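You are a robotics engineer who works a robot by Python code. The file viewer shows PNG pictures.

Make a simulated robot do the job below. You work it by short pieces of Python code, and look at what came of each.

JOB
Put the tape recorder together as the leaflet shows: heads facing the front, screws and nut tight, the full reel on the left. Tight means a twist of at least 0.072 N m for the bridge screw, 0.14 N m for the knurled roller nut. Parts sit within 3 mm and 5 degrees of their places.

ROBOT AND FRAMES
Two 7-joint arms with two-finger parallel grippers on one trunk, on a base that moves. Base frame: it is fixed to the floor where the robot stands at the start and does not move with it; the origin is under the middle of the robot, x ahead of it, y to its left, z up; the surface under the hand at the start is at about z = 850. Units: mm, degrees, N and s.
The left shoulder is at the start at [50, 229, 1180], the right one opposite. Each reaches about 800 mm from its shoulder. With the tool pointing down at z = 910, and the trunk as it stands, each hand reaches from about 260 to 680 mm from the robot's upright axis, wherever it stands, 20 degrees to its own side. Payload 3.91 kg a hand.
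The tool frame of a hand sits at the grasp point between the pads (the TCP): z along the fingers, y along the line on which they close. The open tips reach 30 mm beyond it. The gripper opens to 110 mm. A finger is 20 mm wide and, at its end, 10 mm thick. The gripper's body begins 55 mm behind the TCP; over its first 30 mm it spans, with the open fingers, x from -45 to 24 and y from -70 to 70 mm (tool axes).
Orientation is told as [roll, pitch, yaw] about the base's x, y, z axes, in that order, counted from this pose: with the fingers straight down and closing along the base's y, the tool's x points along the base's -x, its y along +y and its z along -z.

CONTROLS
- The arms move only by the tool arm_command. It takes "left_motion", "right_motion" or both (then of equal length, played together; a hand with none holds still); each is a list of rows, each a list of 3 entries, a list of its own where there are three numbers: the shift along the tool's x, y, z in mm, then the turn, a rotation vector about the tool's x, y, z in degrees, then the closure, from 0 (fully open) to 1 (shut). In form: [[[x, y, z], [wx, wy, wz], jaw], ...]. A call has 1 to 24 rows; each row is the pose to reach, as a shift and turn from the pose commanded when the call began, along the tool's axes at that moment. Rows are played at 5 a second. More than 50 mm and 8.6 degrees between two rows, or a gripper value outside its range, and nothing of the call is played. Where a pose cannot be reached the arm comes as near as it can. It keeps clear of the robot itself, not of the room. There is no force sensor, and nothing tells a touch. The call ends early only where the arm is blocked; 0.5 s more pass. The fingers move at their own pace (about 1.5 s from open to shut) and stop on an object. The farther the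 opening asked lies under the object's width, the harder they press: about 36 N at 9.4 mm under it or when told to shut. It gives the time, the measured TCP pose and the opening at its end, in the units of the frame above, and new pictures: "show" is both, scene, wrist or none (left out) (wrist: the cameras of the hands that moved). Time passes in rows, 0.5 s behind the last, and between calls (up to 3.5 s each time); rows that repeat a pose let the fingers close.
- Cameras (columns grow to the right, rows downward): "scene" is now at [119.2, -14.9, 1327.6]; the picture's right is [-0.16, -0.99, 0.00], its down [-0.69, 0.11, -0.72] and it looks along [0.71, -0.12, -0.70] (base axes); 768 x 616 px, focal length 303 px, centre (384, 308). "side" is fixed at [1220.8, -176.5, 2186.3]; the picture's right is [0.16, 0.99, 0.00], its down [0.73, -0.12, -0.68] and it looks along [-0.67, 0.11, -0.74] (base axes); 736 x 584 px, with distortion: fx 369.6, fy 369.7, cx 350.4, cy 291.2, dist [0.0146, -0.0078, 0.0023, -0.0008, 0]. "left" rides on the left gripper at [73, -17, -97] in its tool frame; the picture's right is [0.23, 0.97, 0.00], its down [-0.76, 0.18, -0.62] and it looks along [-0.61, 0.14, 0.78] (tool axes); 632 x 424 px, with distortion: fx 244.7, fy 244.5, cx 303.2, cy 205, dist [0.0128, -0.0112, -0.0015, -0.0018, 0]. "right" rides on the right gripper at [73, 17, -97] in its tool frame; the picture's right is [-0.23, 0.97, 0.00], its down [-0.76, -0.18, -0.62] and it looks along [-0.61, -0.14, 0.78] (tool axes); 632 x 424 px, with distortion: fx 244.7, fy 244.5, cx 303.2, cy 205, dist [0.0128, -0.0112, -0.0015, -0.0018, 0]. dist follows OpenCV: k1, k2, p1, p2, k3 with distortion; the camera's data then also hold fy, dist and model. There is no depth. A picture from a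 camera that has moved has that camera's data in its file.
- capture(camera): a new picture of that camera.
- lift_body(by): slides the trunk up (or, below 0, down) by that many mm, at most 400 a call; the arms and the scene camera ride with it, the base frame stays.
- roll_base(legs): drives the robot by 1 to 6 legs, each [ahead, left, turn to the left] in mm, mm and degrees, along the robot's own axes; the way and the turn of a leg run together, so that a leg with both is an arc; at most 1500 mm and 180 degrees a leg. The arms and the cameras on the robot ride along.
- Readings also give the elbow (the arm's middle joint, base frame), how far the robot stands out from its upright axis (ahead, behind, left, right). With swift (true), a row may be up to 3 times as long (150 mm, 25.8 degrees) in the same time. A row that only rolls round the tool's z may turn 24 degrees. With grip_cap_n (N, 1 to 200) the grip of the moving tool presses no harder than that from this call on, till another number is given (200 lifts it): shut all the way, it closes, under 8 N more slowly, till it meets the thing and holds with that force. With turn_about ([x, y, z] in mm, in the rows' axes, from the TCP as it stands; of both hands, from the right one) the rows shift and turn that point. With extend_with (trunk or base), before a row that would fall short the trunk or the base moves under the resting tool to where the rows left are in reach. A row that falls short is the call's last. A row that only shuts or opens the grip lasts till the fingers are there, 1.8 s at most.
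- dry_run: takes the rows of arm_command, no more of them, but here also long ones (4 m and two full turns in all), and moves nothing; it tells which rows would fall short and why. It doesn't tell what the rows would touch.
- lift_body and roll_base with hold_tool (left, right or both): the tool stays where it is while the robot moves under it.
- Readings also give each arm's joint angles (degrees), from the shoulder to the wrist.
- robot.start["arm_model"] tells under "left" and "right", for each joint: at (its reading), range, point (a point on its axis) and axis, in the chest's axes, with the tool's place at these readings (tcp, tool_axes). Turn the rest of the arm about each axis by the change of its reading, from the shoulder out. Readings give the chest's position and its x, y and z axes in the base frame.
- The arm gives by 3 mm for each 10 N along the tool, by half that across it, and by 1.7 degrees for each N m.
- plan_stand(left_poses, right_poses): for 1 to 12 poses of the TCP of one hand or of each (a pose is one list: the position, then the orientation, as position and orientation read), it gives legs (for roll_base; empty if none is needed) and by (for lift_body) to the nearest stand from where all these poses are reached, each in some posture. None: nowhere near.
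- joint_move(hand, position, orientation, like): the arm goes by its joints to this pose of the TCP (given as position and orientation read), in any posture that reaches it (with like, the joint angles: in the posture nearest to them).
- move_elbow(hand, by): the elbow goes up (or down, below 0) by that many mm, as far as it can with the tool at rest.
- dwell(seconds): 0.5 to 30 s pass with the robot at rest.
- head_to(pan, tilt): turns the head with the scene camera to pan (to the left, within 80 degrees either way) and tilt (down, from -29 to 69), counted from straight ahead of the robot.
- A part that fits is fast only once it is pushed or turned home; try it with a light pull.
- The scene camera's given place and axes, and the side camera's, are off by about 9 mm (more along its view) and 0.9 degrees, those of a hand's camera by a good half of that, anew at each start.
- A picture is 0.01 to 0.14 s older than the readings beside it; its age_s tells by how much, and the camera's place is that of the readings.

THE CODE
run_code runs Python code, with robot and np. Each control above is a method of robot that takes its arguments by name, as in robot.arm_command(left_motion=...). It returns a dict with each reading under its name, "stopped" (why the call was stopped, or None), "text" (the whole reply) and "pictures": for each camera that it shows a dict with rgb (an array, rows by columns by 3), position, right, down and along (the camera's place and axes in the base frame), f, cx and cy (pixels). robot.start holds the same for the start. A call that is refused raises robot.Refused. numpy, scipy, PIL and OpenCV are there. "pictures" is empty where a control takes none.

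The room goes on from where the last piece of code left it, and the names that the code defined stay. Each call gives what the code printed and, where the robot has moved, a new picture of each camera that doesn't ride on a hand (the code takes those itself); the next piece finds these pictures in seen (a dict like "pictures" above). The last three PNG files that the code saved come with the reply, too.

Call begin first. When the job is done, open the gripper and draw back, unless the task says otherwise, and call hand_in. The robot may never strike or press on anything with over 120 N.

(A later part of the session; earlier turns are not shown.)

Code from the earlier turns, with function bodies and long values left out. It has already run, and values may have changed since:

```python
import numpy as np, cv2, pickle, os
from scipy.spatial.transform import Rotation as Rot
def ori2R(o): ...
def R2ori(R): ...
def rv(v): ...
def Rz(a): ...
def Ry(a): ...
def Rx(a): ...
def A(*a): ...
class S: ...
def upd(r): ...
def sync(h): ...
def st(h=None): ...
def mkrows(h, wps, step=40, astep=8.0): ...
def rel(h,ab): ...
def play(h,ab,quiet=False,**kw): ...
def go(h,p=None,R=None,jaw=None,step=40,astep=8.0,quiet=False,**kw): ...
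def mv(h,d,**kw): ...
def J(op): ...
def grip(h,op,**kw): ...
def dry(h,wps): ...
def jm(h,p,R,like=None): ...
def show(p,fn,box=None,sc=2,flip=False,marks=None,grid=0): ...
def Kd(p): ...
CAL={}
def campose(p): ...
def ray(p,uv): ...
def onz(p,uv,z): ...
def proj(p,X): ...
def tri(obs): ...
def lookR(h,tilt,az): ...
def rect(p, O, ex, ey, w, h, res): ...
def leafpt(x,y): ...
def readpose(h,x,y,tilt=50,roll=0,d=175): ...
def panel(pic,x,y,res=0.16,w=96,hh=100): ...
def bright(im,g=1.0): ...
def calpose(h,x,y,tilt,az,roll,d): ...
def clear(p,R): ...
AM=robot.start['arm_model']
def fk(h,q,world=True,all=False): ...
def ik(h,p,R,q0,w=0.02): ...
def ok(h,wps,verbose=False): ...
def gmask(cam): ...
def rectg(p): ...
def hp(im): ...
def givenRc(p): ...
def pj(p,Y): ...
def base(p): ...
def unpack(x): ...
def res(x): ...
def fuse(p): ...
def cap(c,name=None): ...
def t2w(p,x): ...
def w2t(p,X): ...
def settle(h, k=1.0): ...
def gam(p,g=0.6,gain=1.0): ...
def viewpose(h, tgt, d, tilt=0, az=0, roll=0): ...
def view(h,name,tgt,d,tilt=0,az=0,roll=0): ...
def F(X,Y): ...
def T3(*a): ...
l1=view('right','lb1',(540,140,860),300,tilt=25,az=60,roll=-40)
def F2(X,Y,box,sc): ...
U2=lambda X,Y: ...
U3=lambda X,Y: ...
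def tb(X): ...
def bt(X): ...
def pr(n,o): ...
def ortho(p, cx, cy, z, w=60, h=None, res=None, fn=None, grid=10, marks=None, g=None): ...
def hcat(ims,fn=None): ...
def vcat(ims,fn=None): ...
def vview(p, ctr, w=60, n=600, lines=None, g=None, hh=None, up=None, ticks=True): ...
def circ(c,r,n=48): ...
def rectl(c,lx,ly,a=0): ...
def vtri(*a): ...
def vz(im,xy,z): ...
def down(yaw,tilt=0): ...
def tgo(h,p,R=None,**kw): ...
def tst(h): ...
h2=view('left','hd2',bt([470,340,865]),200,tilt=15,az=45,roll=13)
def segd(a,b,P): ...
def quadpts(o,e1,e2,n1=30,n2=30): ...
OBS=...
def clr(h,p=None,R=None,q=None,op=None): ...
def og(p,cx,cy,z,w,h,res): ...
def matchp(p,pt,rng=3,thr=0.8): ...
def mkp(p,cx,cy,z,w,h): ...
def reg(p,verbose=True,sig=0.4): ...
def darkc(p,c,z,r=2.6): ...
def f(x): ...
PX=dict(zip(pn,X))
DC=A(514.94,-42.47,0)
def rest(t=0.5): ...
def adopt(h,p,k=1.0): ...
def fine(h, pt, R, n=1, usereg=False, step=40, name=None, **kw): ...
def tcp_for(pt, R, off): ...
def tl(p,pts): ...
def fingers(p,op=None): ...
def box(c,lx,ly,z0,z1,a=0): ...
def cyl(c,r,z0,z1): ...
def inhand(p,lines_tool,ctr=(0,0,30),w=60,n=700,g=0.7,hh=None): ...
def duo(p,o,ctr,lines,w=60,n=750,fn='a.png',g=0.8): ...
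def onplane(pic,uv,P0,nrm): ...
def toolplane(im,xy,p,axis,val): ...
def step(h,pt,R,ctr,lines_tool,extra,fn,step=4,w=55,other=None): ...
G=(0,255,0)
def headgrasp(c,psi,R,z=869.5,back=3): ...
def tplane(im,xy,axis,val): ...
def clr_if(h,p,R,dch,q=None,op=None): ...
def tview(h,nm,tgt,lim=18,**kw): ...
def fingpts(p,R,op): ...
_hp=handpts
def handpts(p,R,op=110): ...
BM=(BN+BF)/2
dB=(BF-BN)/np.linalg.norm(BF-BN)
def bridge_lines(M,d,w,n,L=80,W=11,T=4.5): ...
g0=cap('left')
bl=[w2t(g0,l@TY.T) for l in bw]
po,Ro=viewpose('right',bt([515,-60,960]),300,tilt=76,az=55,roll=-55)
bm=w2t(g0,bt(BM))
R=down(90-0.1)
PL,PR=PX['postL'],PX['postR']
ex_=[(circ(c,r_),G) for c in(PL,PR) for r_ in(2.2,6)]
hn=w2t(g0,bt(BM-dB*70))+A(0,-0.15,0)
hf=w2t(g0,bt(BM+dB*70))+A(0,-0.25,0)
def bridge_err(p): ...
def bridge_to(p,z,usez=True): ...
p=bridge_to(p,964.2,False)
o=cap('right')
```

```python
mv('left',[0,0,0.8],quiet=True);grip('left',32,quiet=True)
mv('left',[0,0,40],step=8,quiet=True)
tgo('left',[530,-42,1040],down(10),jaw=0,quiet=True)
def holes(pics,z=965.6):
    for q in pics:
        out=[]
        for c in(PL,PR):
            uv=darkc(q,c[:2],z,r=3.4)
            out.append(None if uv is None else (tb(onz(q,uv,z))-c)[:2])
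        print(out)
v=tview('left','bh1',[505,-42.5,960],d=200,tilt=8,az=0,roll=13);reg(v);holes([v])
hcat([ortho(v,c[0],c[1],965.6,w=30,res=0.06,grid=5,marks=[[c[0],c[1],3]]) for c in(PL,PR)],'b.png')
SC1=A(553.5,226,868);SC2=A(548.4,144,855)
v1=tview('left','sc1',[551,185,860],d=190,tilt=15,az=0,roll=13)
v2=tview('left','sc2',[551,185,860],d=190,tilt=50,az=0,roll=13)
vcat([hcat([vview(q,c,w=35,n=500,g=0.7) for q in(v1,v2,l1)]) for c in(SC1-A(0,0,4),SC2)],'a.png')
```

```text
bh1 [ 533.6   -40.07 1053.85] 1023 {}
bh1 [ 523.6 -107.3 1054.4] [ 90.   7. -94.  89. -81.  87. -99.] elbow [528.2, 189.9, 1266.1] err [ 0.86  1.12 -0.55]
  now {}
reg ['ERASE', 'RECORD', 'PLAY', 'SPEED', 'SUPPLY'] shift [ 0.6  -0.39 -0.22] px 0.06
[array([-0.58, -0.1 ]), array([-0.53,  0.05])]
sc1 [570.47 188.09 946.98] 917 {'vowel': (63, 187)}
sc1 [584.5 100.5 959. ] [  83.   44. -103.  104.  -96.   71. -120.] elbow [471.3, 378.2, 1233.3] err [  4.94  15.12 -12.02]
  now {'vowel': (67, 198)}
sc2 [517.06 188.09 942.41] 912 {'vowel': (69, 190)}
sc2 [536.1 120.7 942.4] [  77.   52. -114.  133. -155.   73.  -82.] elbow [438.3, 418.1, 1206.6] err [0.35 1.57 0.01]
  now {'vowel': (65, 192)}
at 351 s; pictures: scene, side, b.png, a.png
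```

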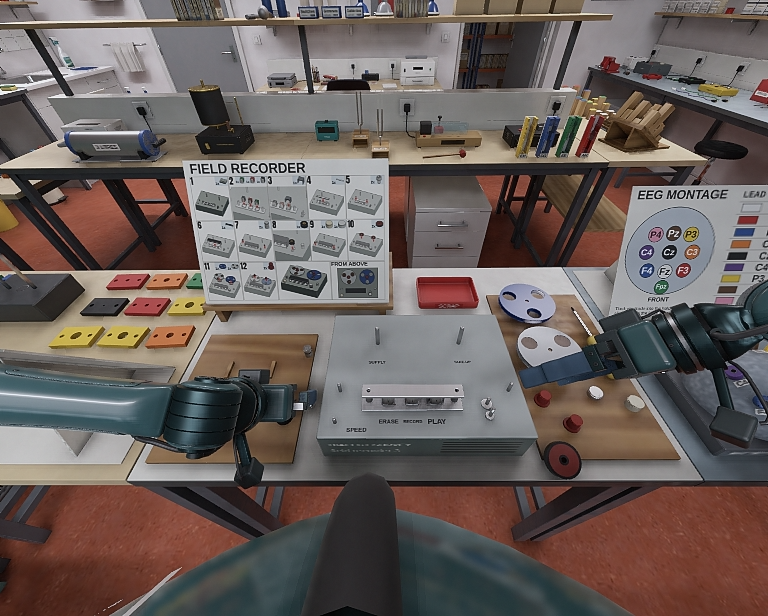

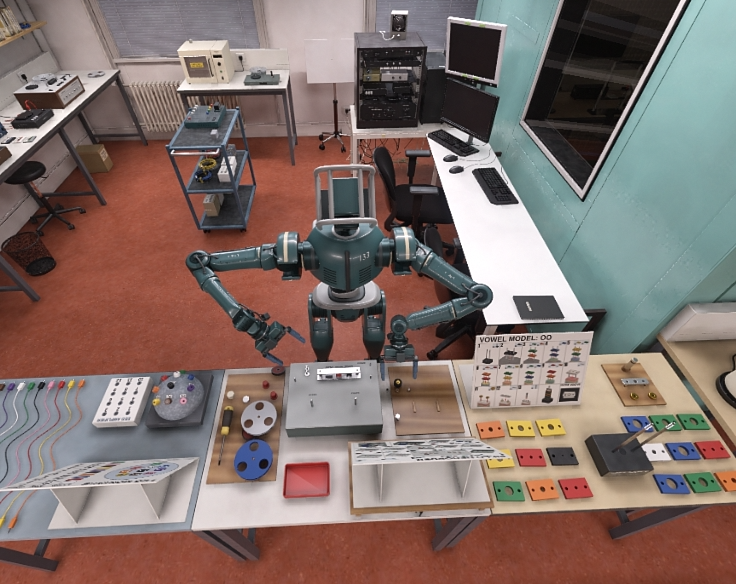

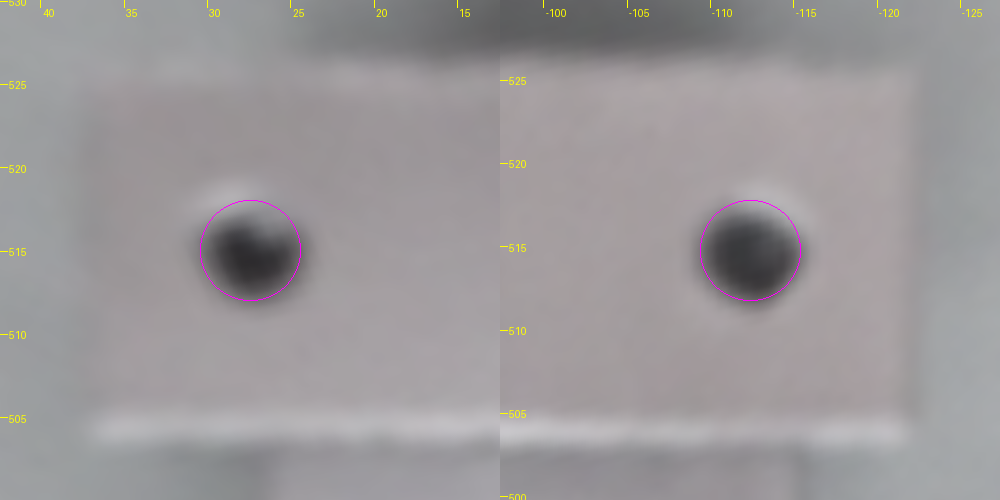

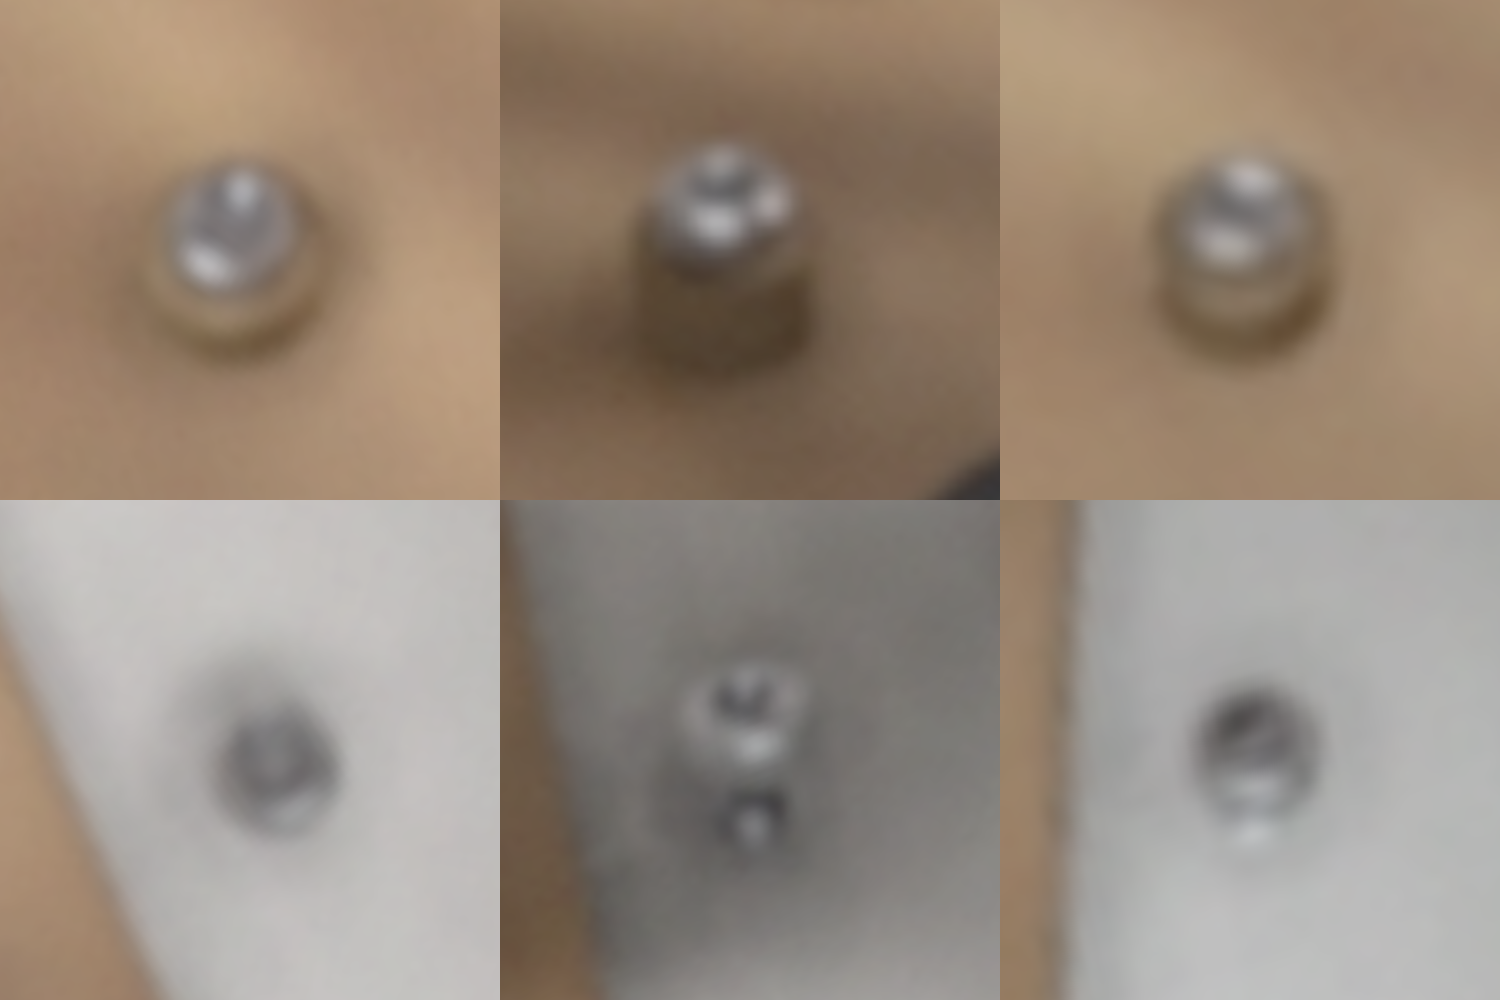

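```python
print('contact pose',tb(v1['tp']),Rot.from_matrix(v1['tR']@v1['cR'].T).as_rotvec(degrees=True),'tip',tl(v1,[[0,-55,30],[0,-65,30]]))
lib9=r'''
# solid boxes in table axes: name:(x0,x1,y0,y1,top)
BOX={'table':(400,1000,-1500,1500,851),'boardL':(440,723,157,407,858),'boardR':(440,855,-498,-262,858),'deck':(455,710,-230,106,933.3),
     'bridge':(503,530,-123,38,966),'spinL':(631,640,10,19,979),'spinR':(631,640,-146,-137,979),'pinGL':(528,538,77,87,955),'pinGR':(528,538,-212,-202,955),
     'capst':(478,512,-170,-158,963),'speed':(478,489,77,87,946),'tray':(765,895,-205,-50,875),'wreel':(584,712,-402,-274,894),'breel':(730,858,-402,-274,894),
     'eegbase':(470,720,-800,-540,960),'guide1':(655,674,160,178,882),'roller':(508,540,173,205,873),'sdriver':(540,790,-490,-435,892)}
def boxgap(P,b):
    d=np.stack([np.maximum(b[0]-P[:,0],P[:,0]-b[1]),np.maximum(b[2]-P[:,1],P[:,1]-b[3]),P[:,2]-b[4]],1)
    return (np.linalg.norm(np.maximum(d,0),axis=1)+np.minimum(d.max(1),0)).min()
HELD={'left':None,'right':None}
class Unsafe(Exception): pass
def pathgap(h,p,R,op=None,ignore=()):
    p0,Ra=S.cp[h],S.cR[h];w=Rot.from_matrix(Ra.T@R).as_rotvec(degrees=True)
    n=int(max(np.linalg.norm(p-p0)/5,np.linalg.norm(w)/3))+1;out={}
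    ops=[S.op[h]] if op is None or op<=S.op[h] else [S.op[h],op]
    for i in range(1,n+1):
        pi=p0+(p-p0)*i/n;Ri=Ra@rv(w*i/n)
        P=np.vstack([handpts(pi,Ri,o_) for o_ in ops])
        if HELD[h] is not None: P=np.vstack([P,pi+HELD[h]@Ri.T])
        P=tb(P)
        for k,b in BOX.items():
            if k not in ignore: out[k]=min(out.get(k,1e9),boxgap(P,b))
        for k,Q in OBS.items():
            if k not in ignore and (i%2==0 or i==n): out[k]=min(out.get(k,1e9),KD[k].query(P)[0].min())
    return out
from scipy.spatial import cKDTree
KD={k:cKDTree(v) for k,v in OBS.items()}
def go(h,p=None,R=None,jaw=None,step=40,astep=8.0,quiet=False,gap=5,ignore=(),**kw):
    if p is None:p=S.cp[h]
    if R is None:R=S.cR[h]
    R=np.array(R,float);p=np.array(p,float)
    if R.shape==(3,):R=ori2R(R)
    if jaw is None:jaw=S.jaw[h]
    if gap is not None and (np.linalg.norm(p-S.cp[h])>3.01 or np.abs(R-S.cR[h]).max()>0.03):
        g=pathgap(h,p,R,110*(1-jaw),ignore);bad={k:round(v,1) for k,v in g.items() if v<gap}
        if bad: raise Unsafe(f'{h} to {tb(p)}: {bad}')
    return play(h,mkrows(h,[(p,R,jaw)],step,astep),quiet,**kw)
'''
open('lib9.py','w').write(lib9);exec(lib9)
tgo('left',[520,190,1050],down(0,10),quiet=True)
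v=tview('left','bh2',[505,-42.5,960],d=200,tilt=8,az=0,roll=13);rest();v=cap('left','bh2');reg(v,sig=3);holes([v])
o=cap('right');reg(o,sig=3)
hcat([ortho(v,c[0],c[1],965.6,w=30,res=0.06,grid=5,marks=[[c[0],c[1],3]]) for c in(PL,PR)],'b.png')
```

```text
contact pose [567.07 173.39 958.81] [-3.98 -0.4  -1.31] tip [[565.19 116.51 932.61]
 [564.96 106.54 933.29]]
bh2 [ 533.6   -40.07 1053.85] 1023 {}
bh2 [ 522.6 -106.9 1055.3] [ 91.   7. -94.  89. -80.  87. -99.] elbow [525.8, 187.0, 1264.0] err [ 1.86  0.72 -1.45]
  now {}
reg ['ERASE', 'RECORD', 'PLAY', 'SPEED', 'SUPPLY'] shift [ 1.49 -0.23 -0.6 ] px 0.08
[array([-0.41, -0.19]), array([-0.7 ,  0.07])]
reg ['RECORD', 'PLAY', 'SUPPLY', 'TAKEUP'] shift [ 0.55  0.8  -0.5 ] px 0.07
at 355 s; pictures: scene, side, b.png
```

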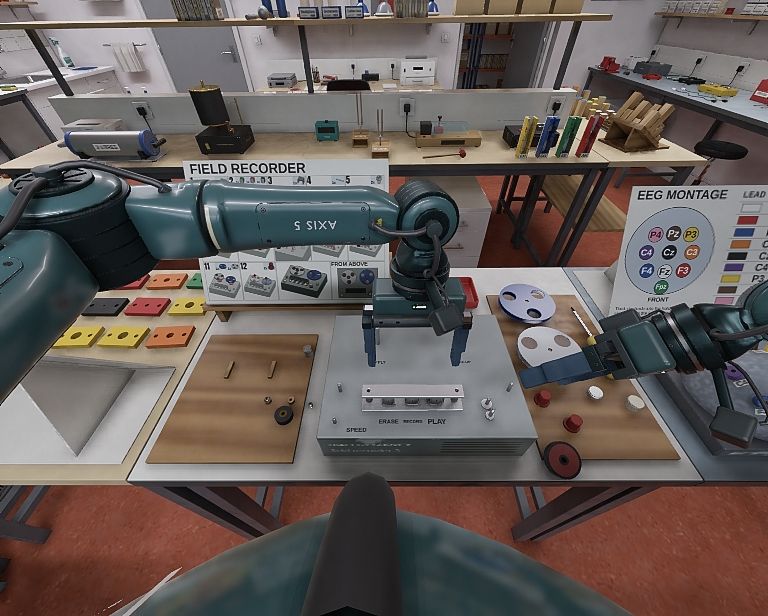

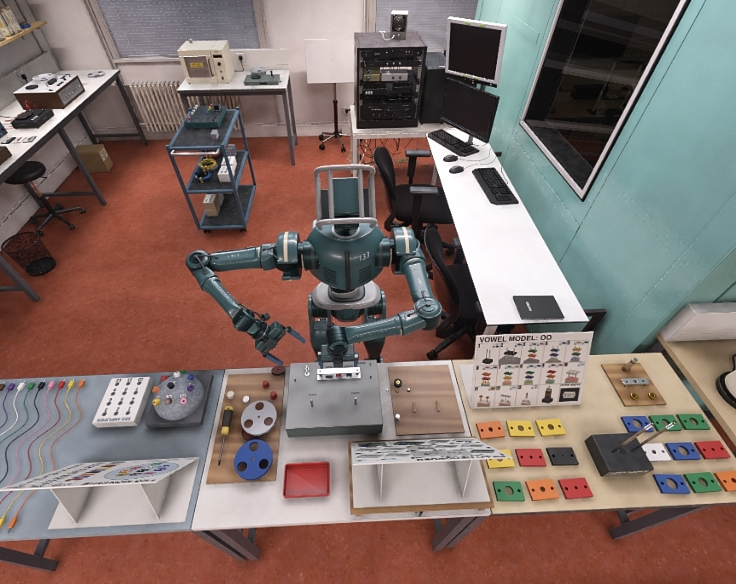

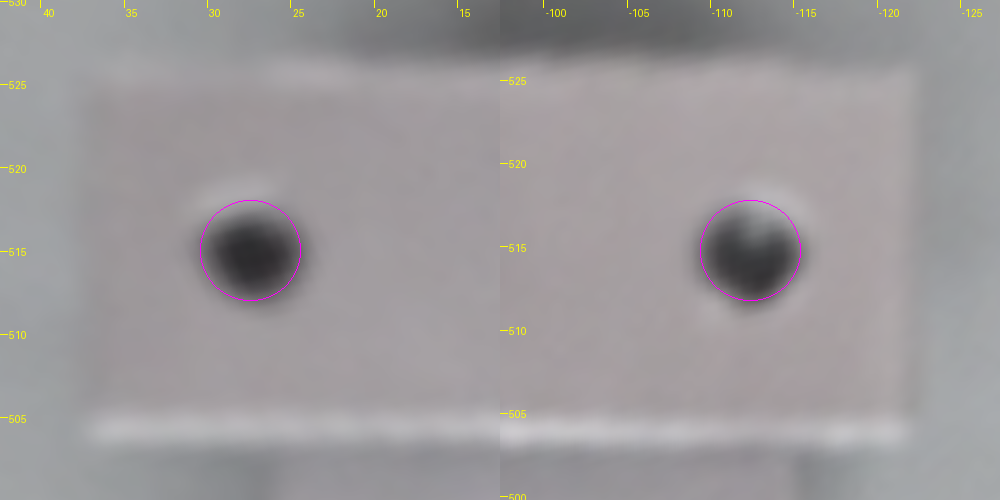

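```python
tgo('left',[500,330,1180],down(10),quiet=True);tst('left')
tgo('right',[500,-200,1100],down(-20),quiet=True,jaw=J(30));tst('right')
tgo('right',[520,120,1060],down(0),quiet=True);rest();settle('right');tst('right')
def hover(h,pt,R,name,**kw):
    p=fine(h,pt,R,name=name,**kw);return p
r1=hover('right',[548,144,912],down(0),'rs1',step=20);tst('right')
r2=hover('right',[535,185,915],down(0,35),'rs2',n=0);tst('right')
r3=hover('right',[553.5,226,920],down(45),'rs3',n=0);tst('right')
ims2=[vview(q,[548,144,858],w=25,n=500,g=0.7) for q in(r1,r2,r3)];ims1=[vview(q,[553.5,226,866],w=25,n=500,g=0.7) for q in(r1,r2,r3)]
vcat([hcat(ims1),hcat(ims2)],'a.png')
```

```text
left table p [ 498.97  330.27 1180.8 ] aim [ 500.  330. 1180.] yaw 10.0 rp [-0.4 -0.1] op 109.9 q [ 104   74  -85  119  -77  104 -124] elb [ 281.  525. 1294.]
right table p [ 500.75 -199.73 1100.5 ] aim [ 500. -200. 1100.] yaw -20.0 rp [-0.1 -0.5] op 30.6 q [ 97  57 -92 127 -85  91 -90] elb [ 379. -476. 1284.]
right table p [ 521.09  121.81 1060.5 ] aim [ 521.03  120.81 1060.7 ] yaw -0.1 rp [ 0.2 -0.2] op 30.6 q [ 90  -4 -93  85 -90  87 -90] elb [ 499. -178. 1266.]
Traceback (most recent call last):
  File "code77", line 7, in <module>
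    r1=hover('right',[548,144,912],down(0),'rs1',step=20);tst('right')
  File "code77", line 6, in hover
    p=fine(h,pt,R,name=name,**kw);return p
Unsafe: right to [548. 144. 912.]: {'deck': np.float64(1.2)}
at 362 s; pictures: scene, side
```

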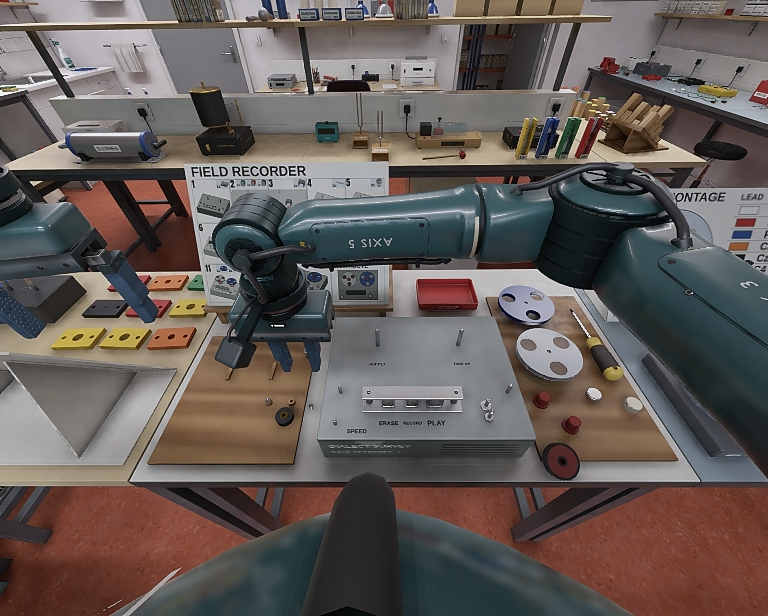

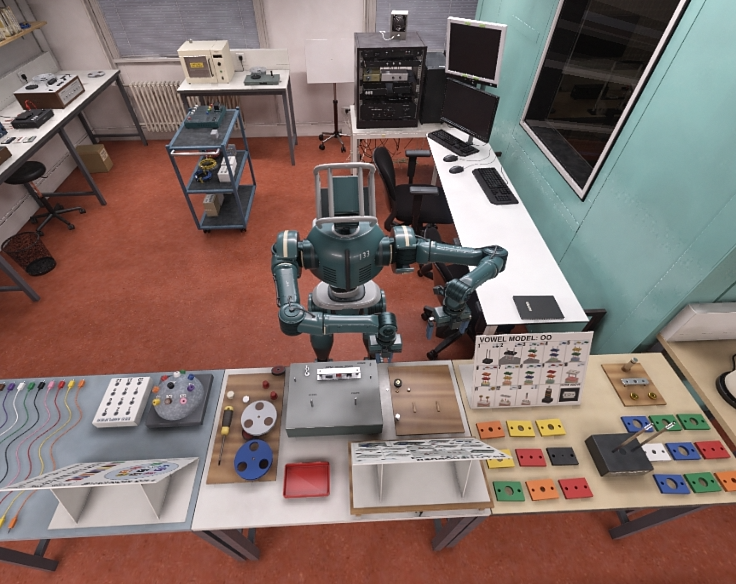

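```python
tgo('right',[548,165,1000],down(0),quiet=True,jaw=J(26))
r1=hover('right',[548,160,915],down(0),'rs1',n=0,step=20);tst('right')
r2=hover('right',[535,185,920],down(0,35),'rs2',n=0);tst('right')
tgo('right',[548,185,940],down(-45),quiet=True)
r3=hover('right',[548,146,915],down(-90),'rs3',n=0);tst('right')
ims2=[vview(q,[548,144,858],w=25,n=500,g=0.7) for q in(r1,r2,r3)];ims1=[vview(q,[553.5,226,866],w=25,n=500,g=0.7) for q in(r1,r2,r3)]
vcat([hcat(ims1),hcat(ims2)],'a.png')
```

```text
fine err [ 0.51 -1.3   0.14] [-0.07 -0.13  0.08] 
right table p [548.49 158.9  914.6 ] aim [548. 160. 915.] yaw 0.0 rp [-0.1 -0.2] op 25.6 q [  75  -16 -104   60  -98   74 -101] elb [ 473. -120. 1188.]
 fine err [ 1.22 -0.71  0.98] [-0.08 -0.1   0.14] 
right table p [535.99 184.65 920.2 ] aim [535. 185. 920.] yaw 0.3 rp [  0. -35.] op 25.6 q [  77  -22 -115   75 -133   79  -68] elb [ 463.  -90. 1189.]
 fine err [ 0.74 -1.92 -0.54] [-0.16  0.12 -0.12] 
right table p [548.34 143.97 914.2 ] aim [548. 146. 915.] yaw -90.1 rp [-0.1 -0.2] op 25.6 q [  66  -12  -90   64 -114   85  -13] elb [ 464. -140. 1141.]
at 371 s; pictures: scene, side, a.png
```

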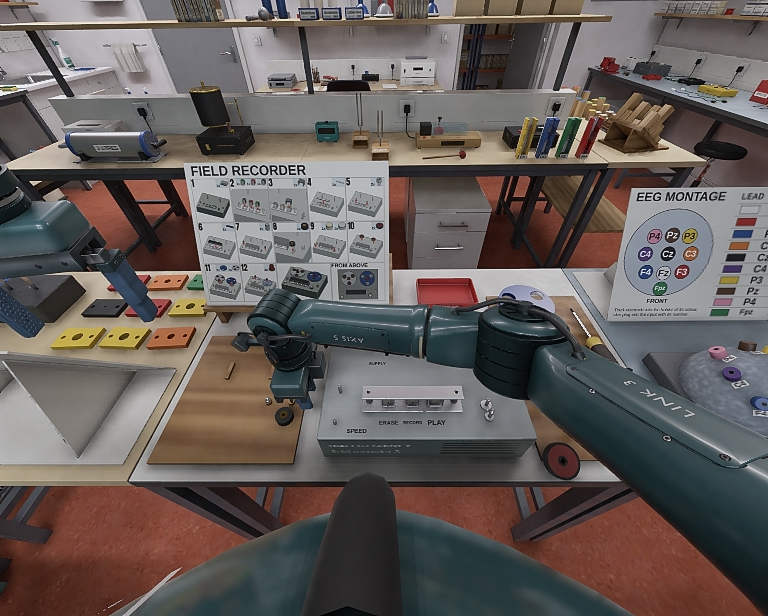

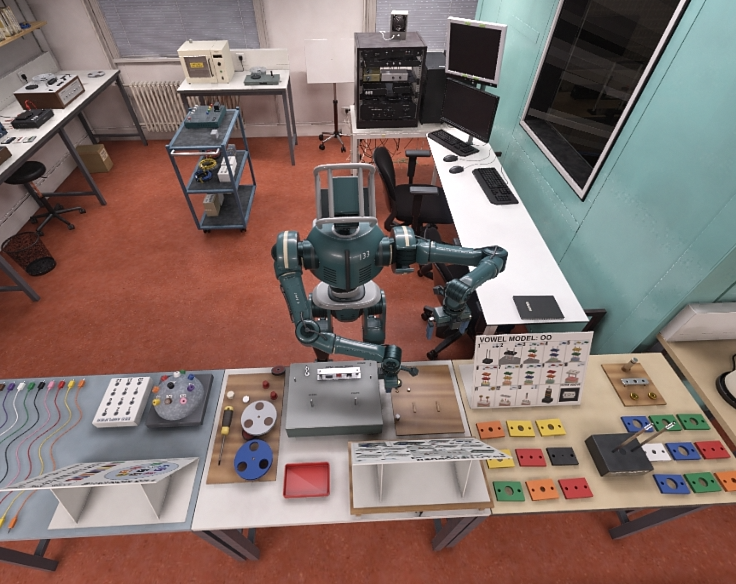

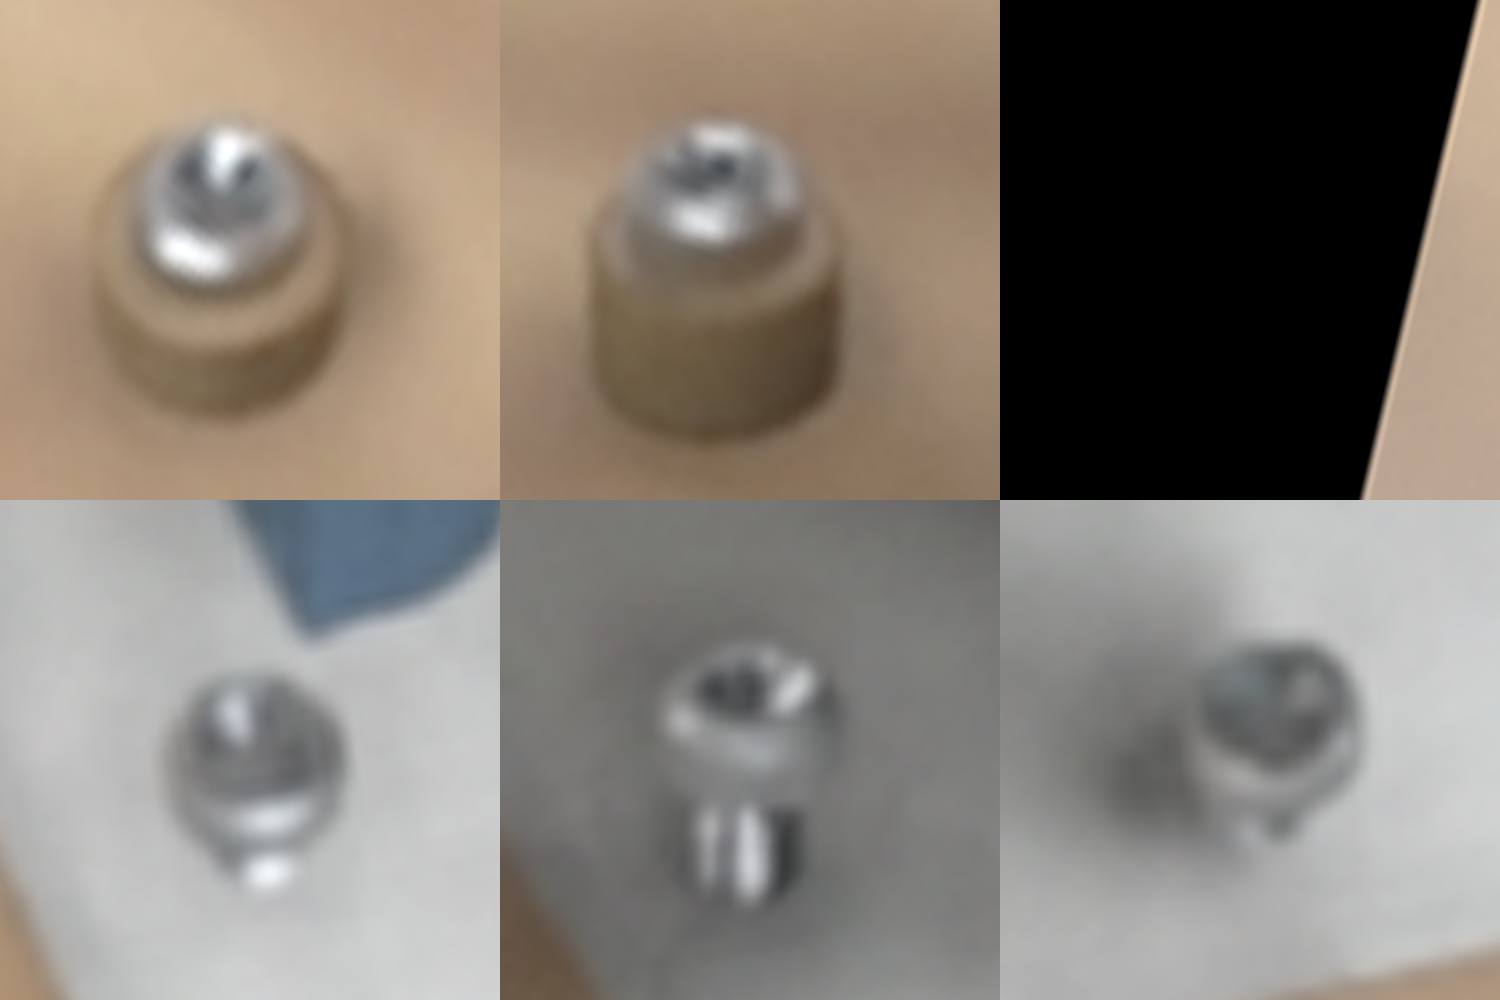

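```python
H2,e=vtri((ims2[0],(257,260)),(ims2[1],(252,225)),(ims2[2],(275,226)));print(H2,e)
iv1=vview(v2,SC1-A(0,0,4),w=35,n=500);il1=vview(l1,SC1-A(0,0,4),w=35,n=500);ih2=vview(h2,SC1,w=25,n=500,g=0.7)
H1,e=vtri((ims1[0],(220,205)),(ims1[1],(217,205)),(iv1,(222,212)),(il1,(243,222)));print(H1,e)
def screw_lines(c,hh=3.6,L=8):
    return cyl(c,4.5,c[2]-hh/2,c[2]+0.4)+[circ(c+A(0,0,hh/2),3)]+[(l,(0,255,255)) for l in cyl(c,2.5,c[2]-hh/2-L,c[2]-hh/2)]
vcat([hcat([vview(q,H1-A(0,0,3),w=22,n=500,g=0.7,lines=screw_lines(H1)) for q in(r1,r2,h2)]),hcat([vview(q,H2-A(0,0,3),w=22,n=500,g=0.7,lines=screw_lines(H2)) for q in(r1,r2,r3)])],'a.png')
```

```text
[546.61 144.35 860.47] [0.32 0.19 0.24]
[553.62 227.58 867.61] [0.61 0.7  0.82 1.05]
at 371 s; pictures: a.png
```

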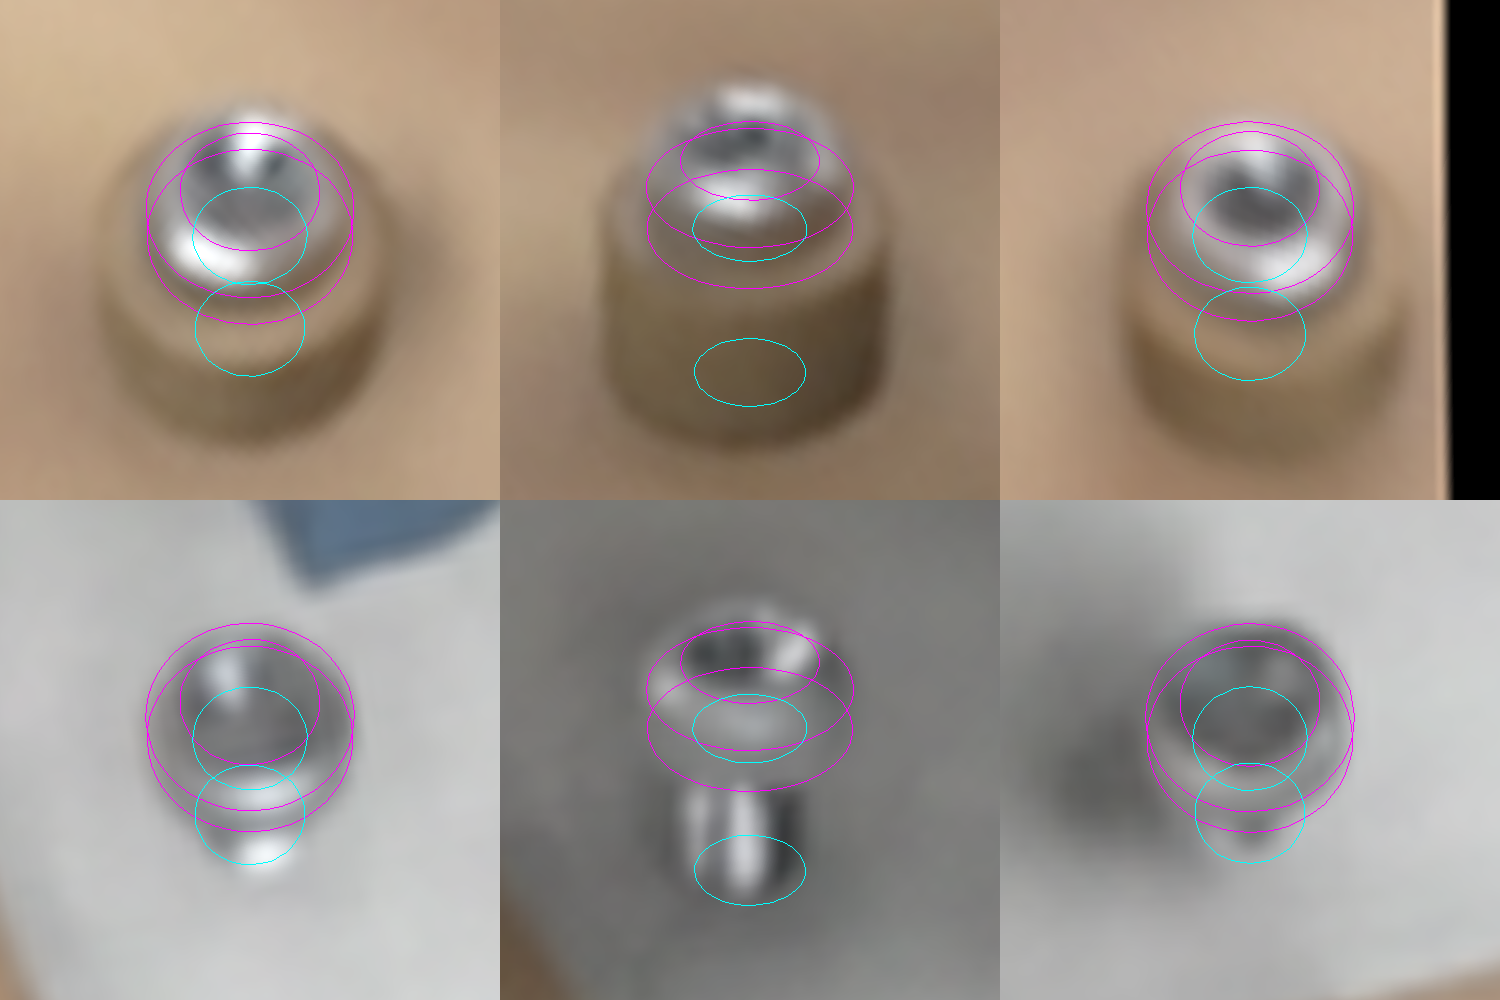

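```python
R=down(-90);adopt('right',r3)
tgo('right',[H2[0],H2[1],900],R,step=8,quiet=True,jaw=J(18));rest();q1=cap('right');print(tb(q1['tp']))
a=vview(q1,H2,w=40,n=750,g=0.7,lines=screw_lines(H2)+fingers(q1))
tgo('right',[H2[0],H2[1],888.4],R,step=3,quiet=True,ignore=('boardL',));rest();q2=cap('right');print(tb(q2['tp']),S.op)
b=vview(q2,H2,w=40,n=750,g=0.7,lines=screw_lines(H2)+fingers(q2)+[(tl(q2,[[0,0,20],[0,0,38]]),G)]);hcat([a,b],'a.png')
```

```text
[546.65 145.68 900.46]
[547.26 145.47 889.04] {'left': 109.9, 'right': 17.6}
at 374 s; pictures: scene, side, a.png
```

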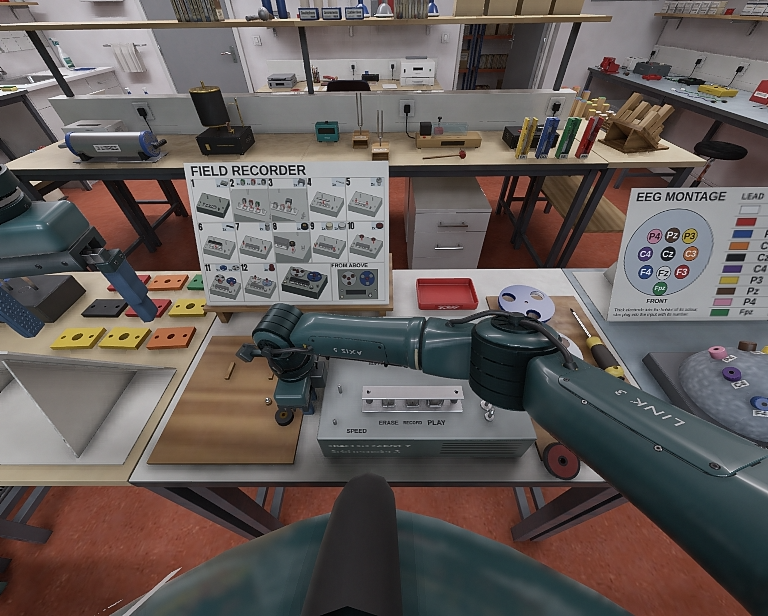

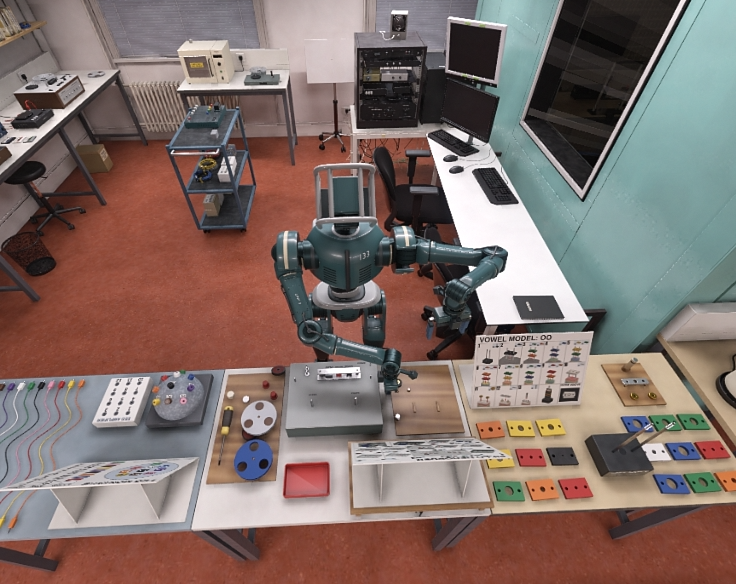

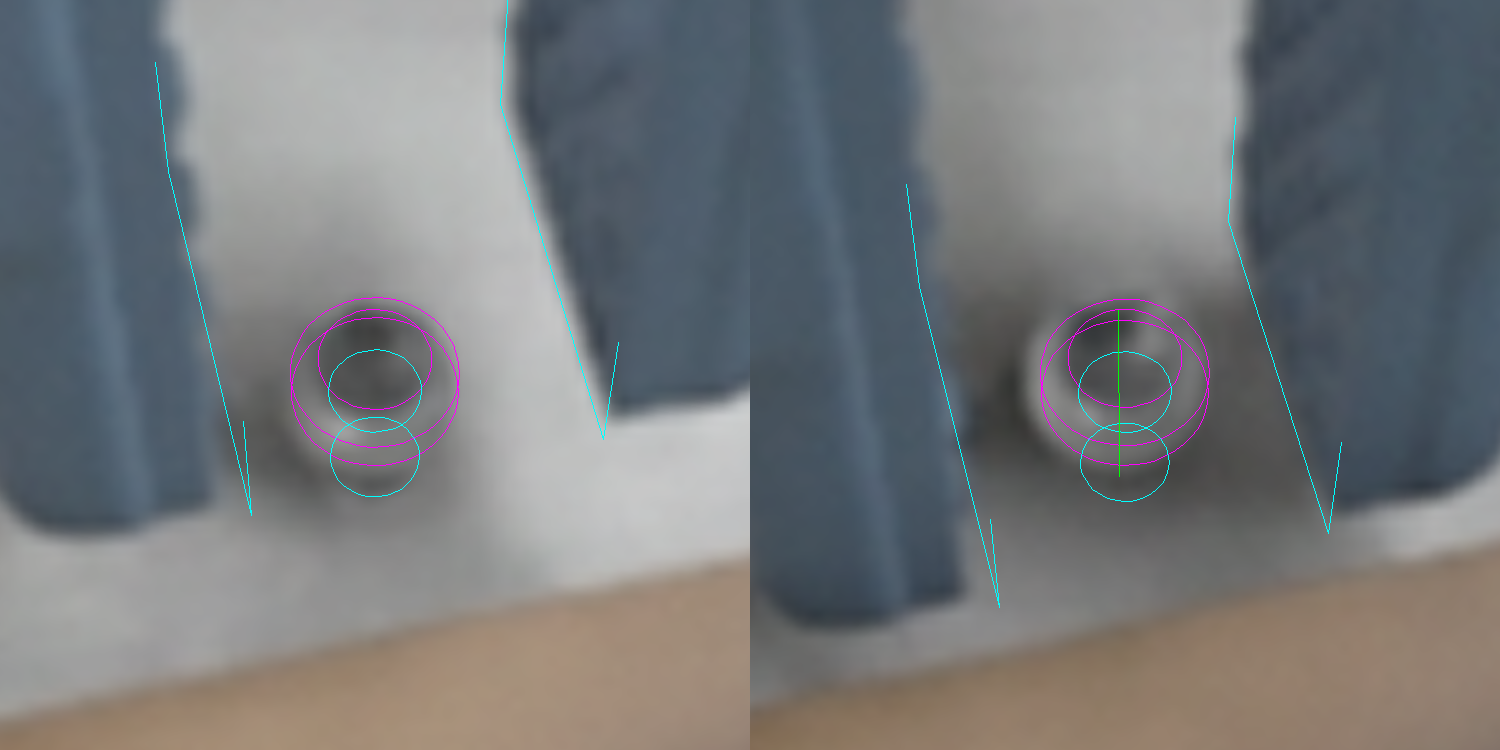

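```python
tgo('right',tb(S.cp['right'])+A(0,-1.2,-0.9),R,quiet=True);rest();q2=cap('right');print(tb(q2['tp']))
grip('right',0,grip_cap_n=15,quiet=True);rest();q3=cap('right');tst('right')
tgo('right',tb(S.cp['right'])+A(0,0,25),R,step=6,quiet=True,ignore=('boardL',));rest();q4=cap('right');tst('right')
def screw_tool(x=0,y=0,zb=29.5):
    c=A(x,y,0);return [circ(c+A(0,0,zb),4.5),circ(c+A(0,0,zb-2.3),4.5),circ(c+A(0,0,zb-3.8),3),(circ(c+A(0,0,zb+8),2.5),(0,255,255))]
hcat([inhand(q,screw_tool(),w=30,n=530) for q in(q2,q3,q4)],'a.png')
```

```text
[546.86 144.3  887.41]
right table p [546.1  143.39 887.5 ] aim [546.61 143.15 887.5 ] yaw -89.7 rp [ 0.2 -0.1] op 8.3 q [  64  -12  -92   61 -115   82  -14] elb [ 463. -139. 1131.]
right table p [546.84 143.88 912.8 ] aim [546.61 143.15 912.5 ] yaw -89.7 rp [ 0.2 -0.1] op 8.3 q [  66  -12  -90   64 -114   84  -13] elb [ 466. -140. 1142.]
at 378 s; pictures: scene, side, a.png
```

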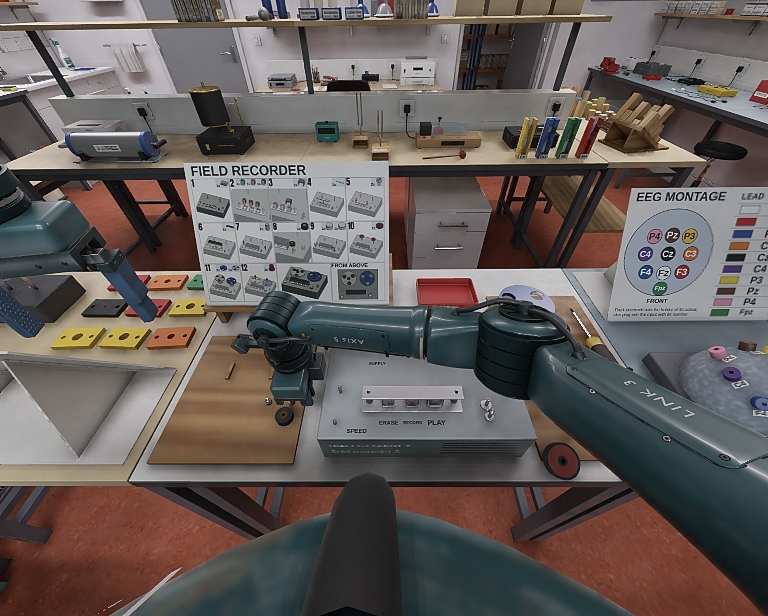

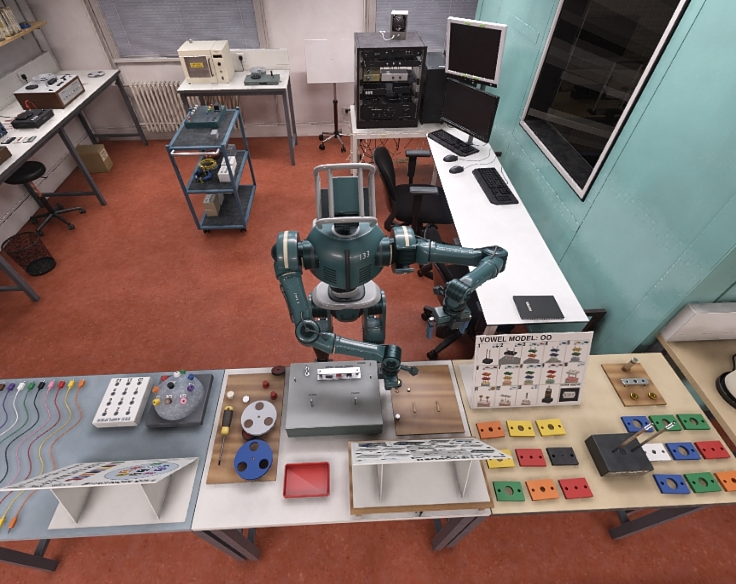

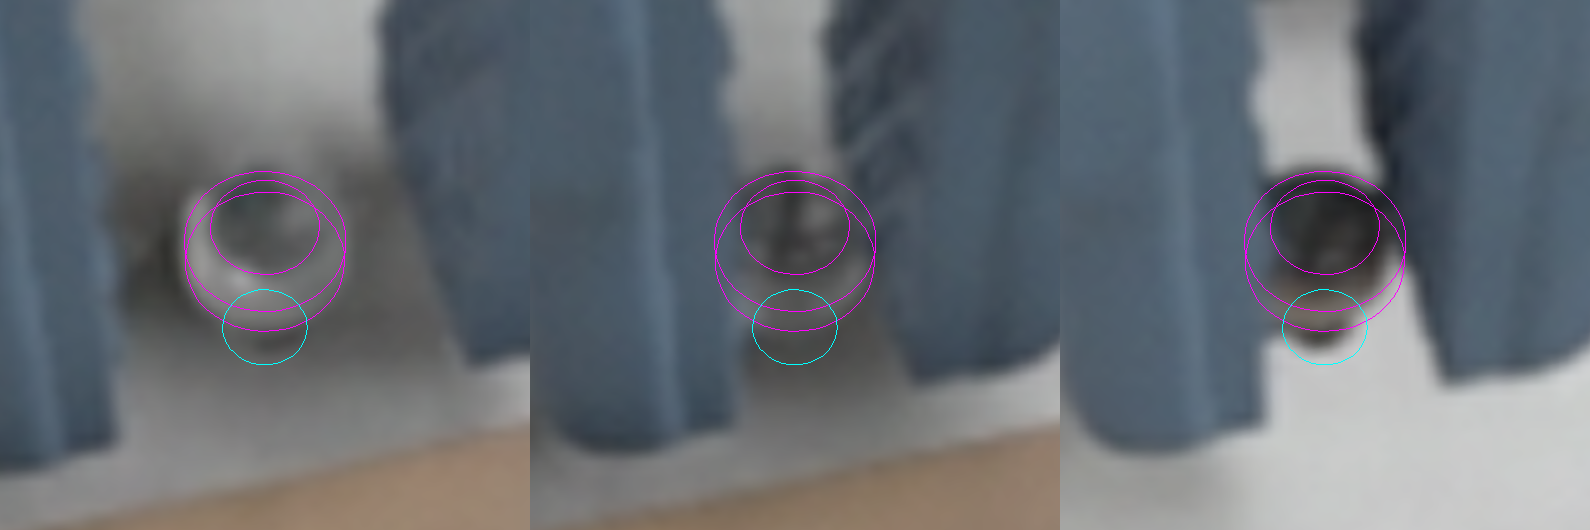

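```python
tgo('right',[546,146,1020],R,quiet=True,step=25)
tgo('right',[520,27,1020],down(-20),quiet=True)
upd(robot.move_elbow(hand='right',by=60));tst('right')
def observer(h,tgt,cands,lim=15):
    for d,tilt,az,roll in cands:
        po,Ro=viewpose(h,bt(tgt),d,tilt=tilt,az=az,roll=roll);c=clr(h,po,Ro);H=tb(handpts(po,Ro,S.op[h]))
        rad=np.hypot(H[:,0]-tgt[0],H[:,1]-tgt[1]).min();g=pathgap(h,po,Ro)
        print((d,tilt,az,roll),tb(po),'rad',round(rad),c,'gap',round(min(g.values())))
        if min([min(v) for v in c.values()]+[99])>=lim and min(g.values())>10 and ok(h,[(po,Ro)]):
            go(h,po,Ro,quiet=True);tst(h);print(clr(h));return True
    return False
grip('left',70,quiet=True)
observer('left',[515,27,968],[(290,78,-55,55),(290,72,-45,45),(300,70,-35,40)])
```

```text
right table p [ 521.01   26.86 1020.1 ] aim [ 520.   27. 1020.] yaw -19.8 rp [-0.2 -0.2] op 8.3 q [ 87  12 -97 101 -94  84 -70] elb [ 500. -269. 1245.]
(290, 78, -55, 55) [ 412.49  154.75 1051.02] rad 125 {} gap 89
left hand would fall short: row 1 (row 1: joint 4 at its end (1 is at the shoulder); short by 124.0 mm and 34.0 degrees; the last pose is in reach with the trunk moved by -300.0 mm; with extend_with the robot looks for a place from which the rows are in reach)
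(290, 72, -45, 45) [ 398.85  129.88 1066.21] rad 119 {} gap 89
left hand would fall short: row 1 (row 1: joint 4 at its end (1 is at the shoulder); short by 150.0 mm and 35.0 degrees; the last pose is in reach with the trunk moved by -300.0 mm; with extend_with the robot looks for a place from which the rows are in reach)
(300, 70, -35, 40) [ 377.25  110.64 1074.9 ] rad 127 {} gap 89
left hand would fall short: row 1 (row 1: joint 4 at its end (1 is at the shoulder); short by 176.0 mm and 36.0 degrees; the last pose is in reach with the trunk moved by -300.0 mm; with extend_with the robot looks for a place from which the rows are in reach)
at 384 s; pictures: scene, side
```

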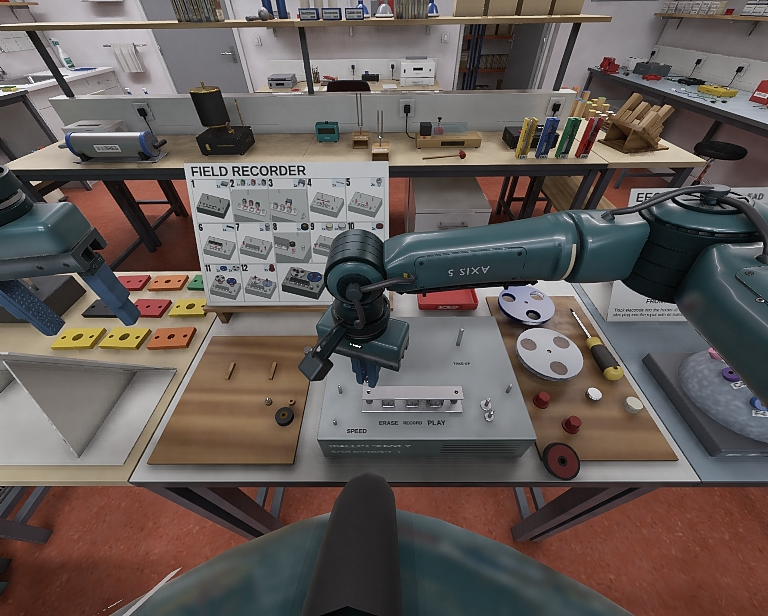

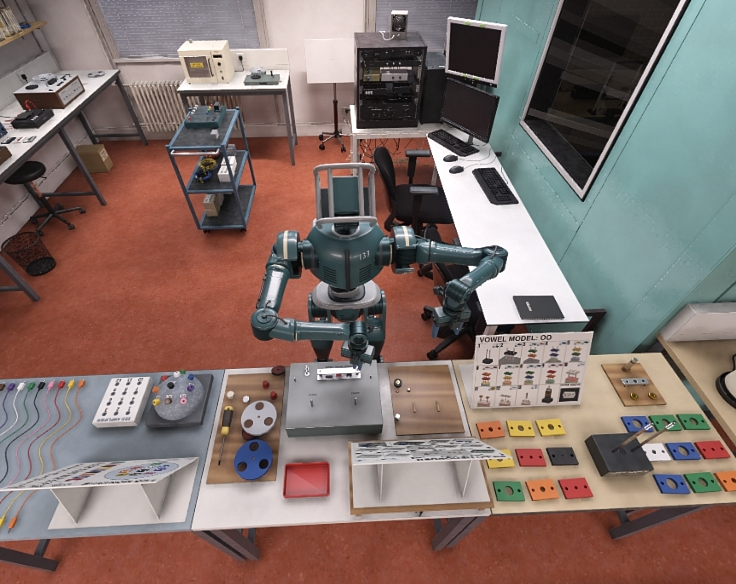

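```python
lib10=r'''
MASK={c:cv2.erode(gmask(c),np.ones((35,35),np.uint8)) for c in('left','right')}
def findobs(h,tgt,el=(8,22),azr=(-130,-50),rad=128,n=4000,seed=0,dr=(190,300),top=5,op=110):
    rng=np.random.default_rng(seed);tgt=np.array(tgt,float);res=[];pic=S.pics['CL0' if h=='left' else 'CR0'];K,dd=Kd(pic)
    for i in range(n):
        d=rng.uniform(*dr);e=np.radians(rng.uniform(*el));a=np.radians(rng.uniform(*azr))
        v=A(np.cos(e)*np.cos(a),np.cos(e)*np.sin(a),-np.sin(e));c=tgt-v*d
        u_,v_=rng.uniform(40,590),rng.uniform(25,230)
        if not MASK[h][int(v_),int(u_)]: continue
        rc=A((u_-K[0,2])/K[0,0],(v_-K[1,2])/K[1,1],1);k=np.linalg.norm(rc);rt=CAL[h][1]@rc/k
        Rm=Rot.align_vectors([bt(v)],[rt])[0].as_matrix();Rm=rv(bt(v)*rng.uniform(-180,180))@Rm
        if Rm[2,2]>-0.15: continue
        p=bt(c)-Rm@CAL[h][0];H=tb(_hp(p,Rm,op))
        if np.hypot(H[:,0]-tgt[0],H[:,1]-tgt[1]).min()<rad: continue
        if min(boxgap(H,b) for b in BOX.values())<15: continue
        res.append((k**1.5/d,p,Rm,(round(d),round(np.degrees(e)),round(np.degrees(a)),round(u_),round(v_))))
    res.sort(key=lambda r:-r[0]);out=[];rg=np.array(AM[h]['range'])
    for sc,p,Rm,info in res[:250]:
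        q,e=ik(h,p,Rm,S.q[h])
        if e>0.5 or (q-rg[:,0]).min()<6 or (rg[:,1]-q).min()<6 or np.abs(q-S.q[h])[:6].max()>70: continue
        c=clr(h,p,Rm,q,op)
        if min([min(v) for v in c.values()]+[99])<25: continue
        out.append((p,Rm,q));print(len(out)-1,info,round(sc*245,2),tb(p),np.round(q),c)
        if len(out)>=top: break
    return out
'''
open('lib10.py','w').write(lib10);exec(lib10)
grip('left',110,quiet=True)
cand=findobs('left',[515,27,970],n=12000,azr=(-150,-50))
for p_,R_,q_ in cand: print(ok('left',[(p_,R_)]),min(pathgap('left',p_,R_).values()))
```

```text
0 (257, 10, -101, 579, 28) 2.06 [455.98 224.21 997.24] [  90.   63. -116.  105.  -46.   73.   22.] {'vowel': (29, 116)}
1 (251, 16, -128, 582, 50) 2.06 [576.95 217.95 958.76] [  80.   50. -101.   88.  -65.   71.  -18.] {'vowel': (34, 135)}
2 (265, 17, -118, 571, 38) 1.93 [ 520.94  235.58 1012.62] [  91.   50. -112.   91.  -52.   87.   13.] {'vowel': (67, 112)}
3 (268, 15, -120, 574, 43) 1.9 [537.88 240.76 988.17] [  86.   52. -107.   89.  -57.   82.    1.] {'vowel': (48, 103)}
4 (267, 14, -125, 568, 39) 1.9 [ 547.16  232.31 1021.07] [  90.   38. -113.   73.  -46.  101.    9.] {'vowel': (83, 130)}
True 65.40236318671748
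True 42.1882192965993
True 65.95193396121854
True 65.6012882255156
True 66.55612769359799
at 385 s; pictures: scene, side
```

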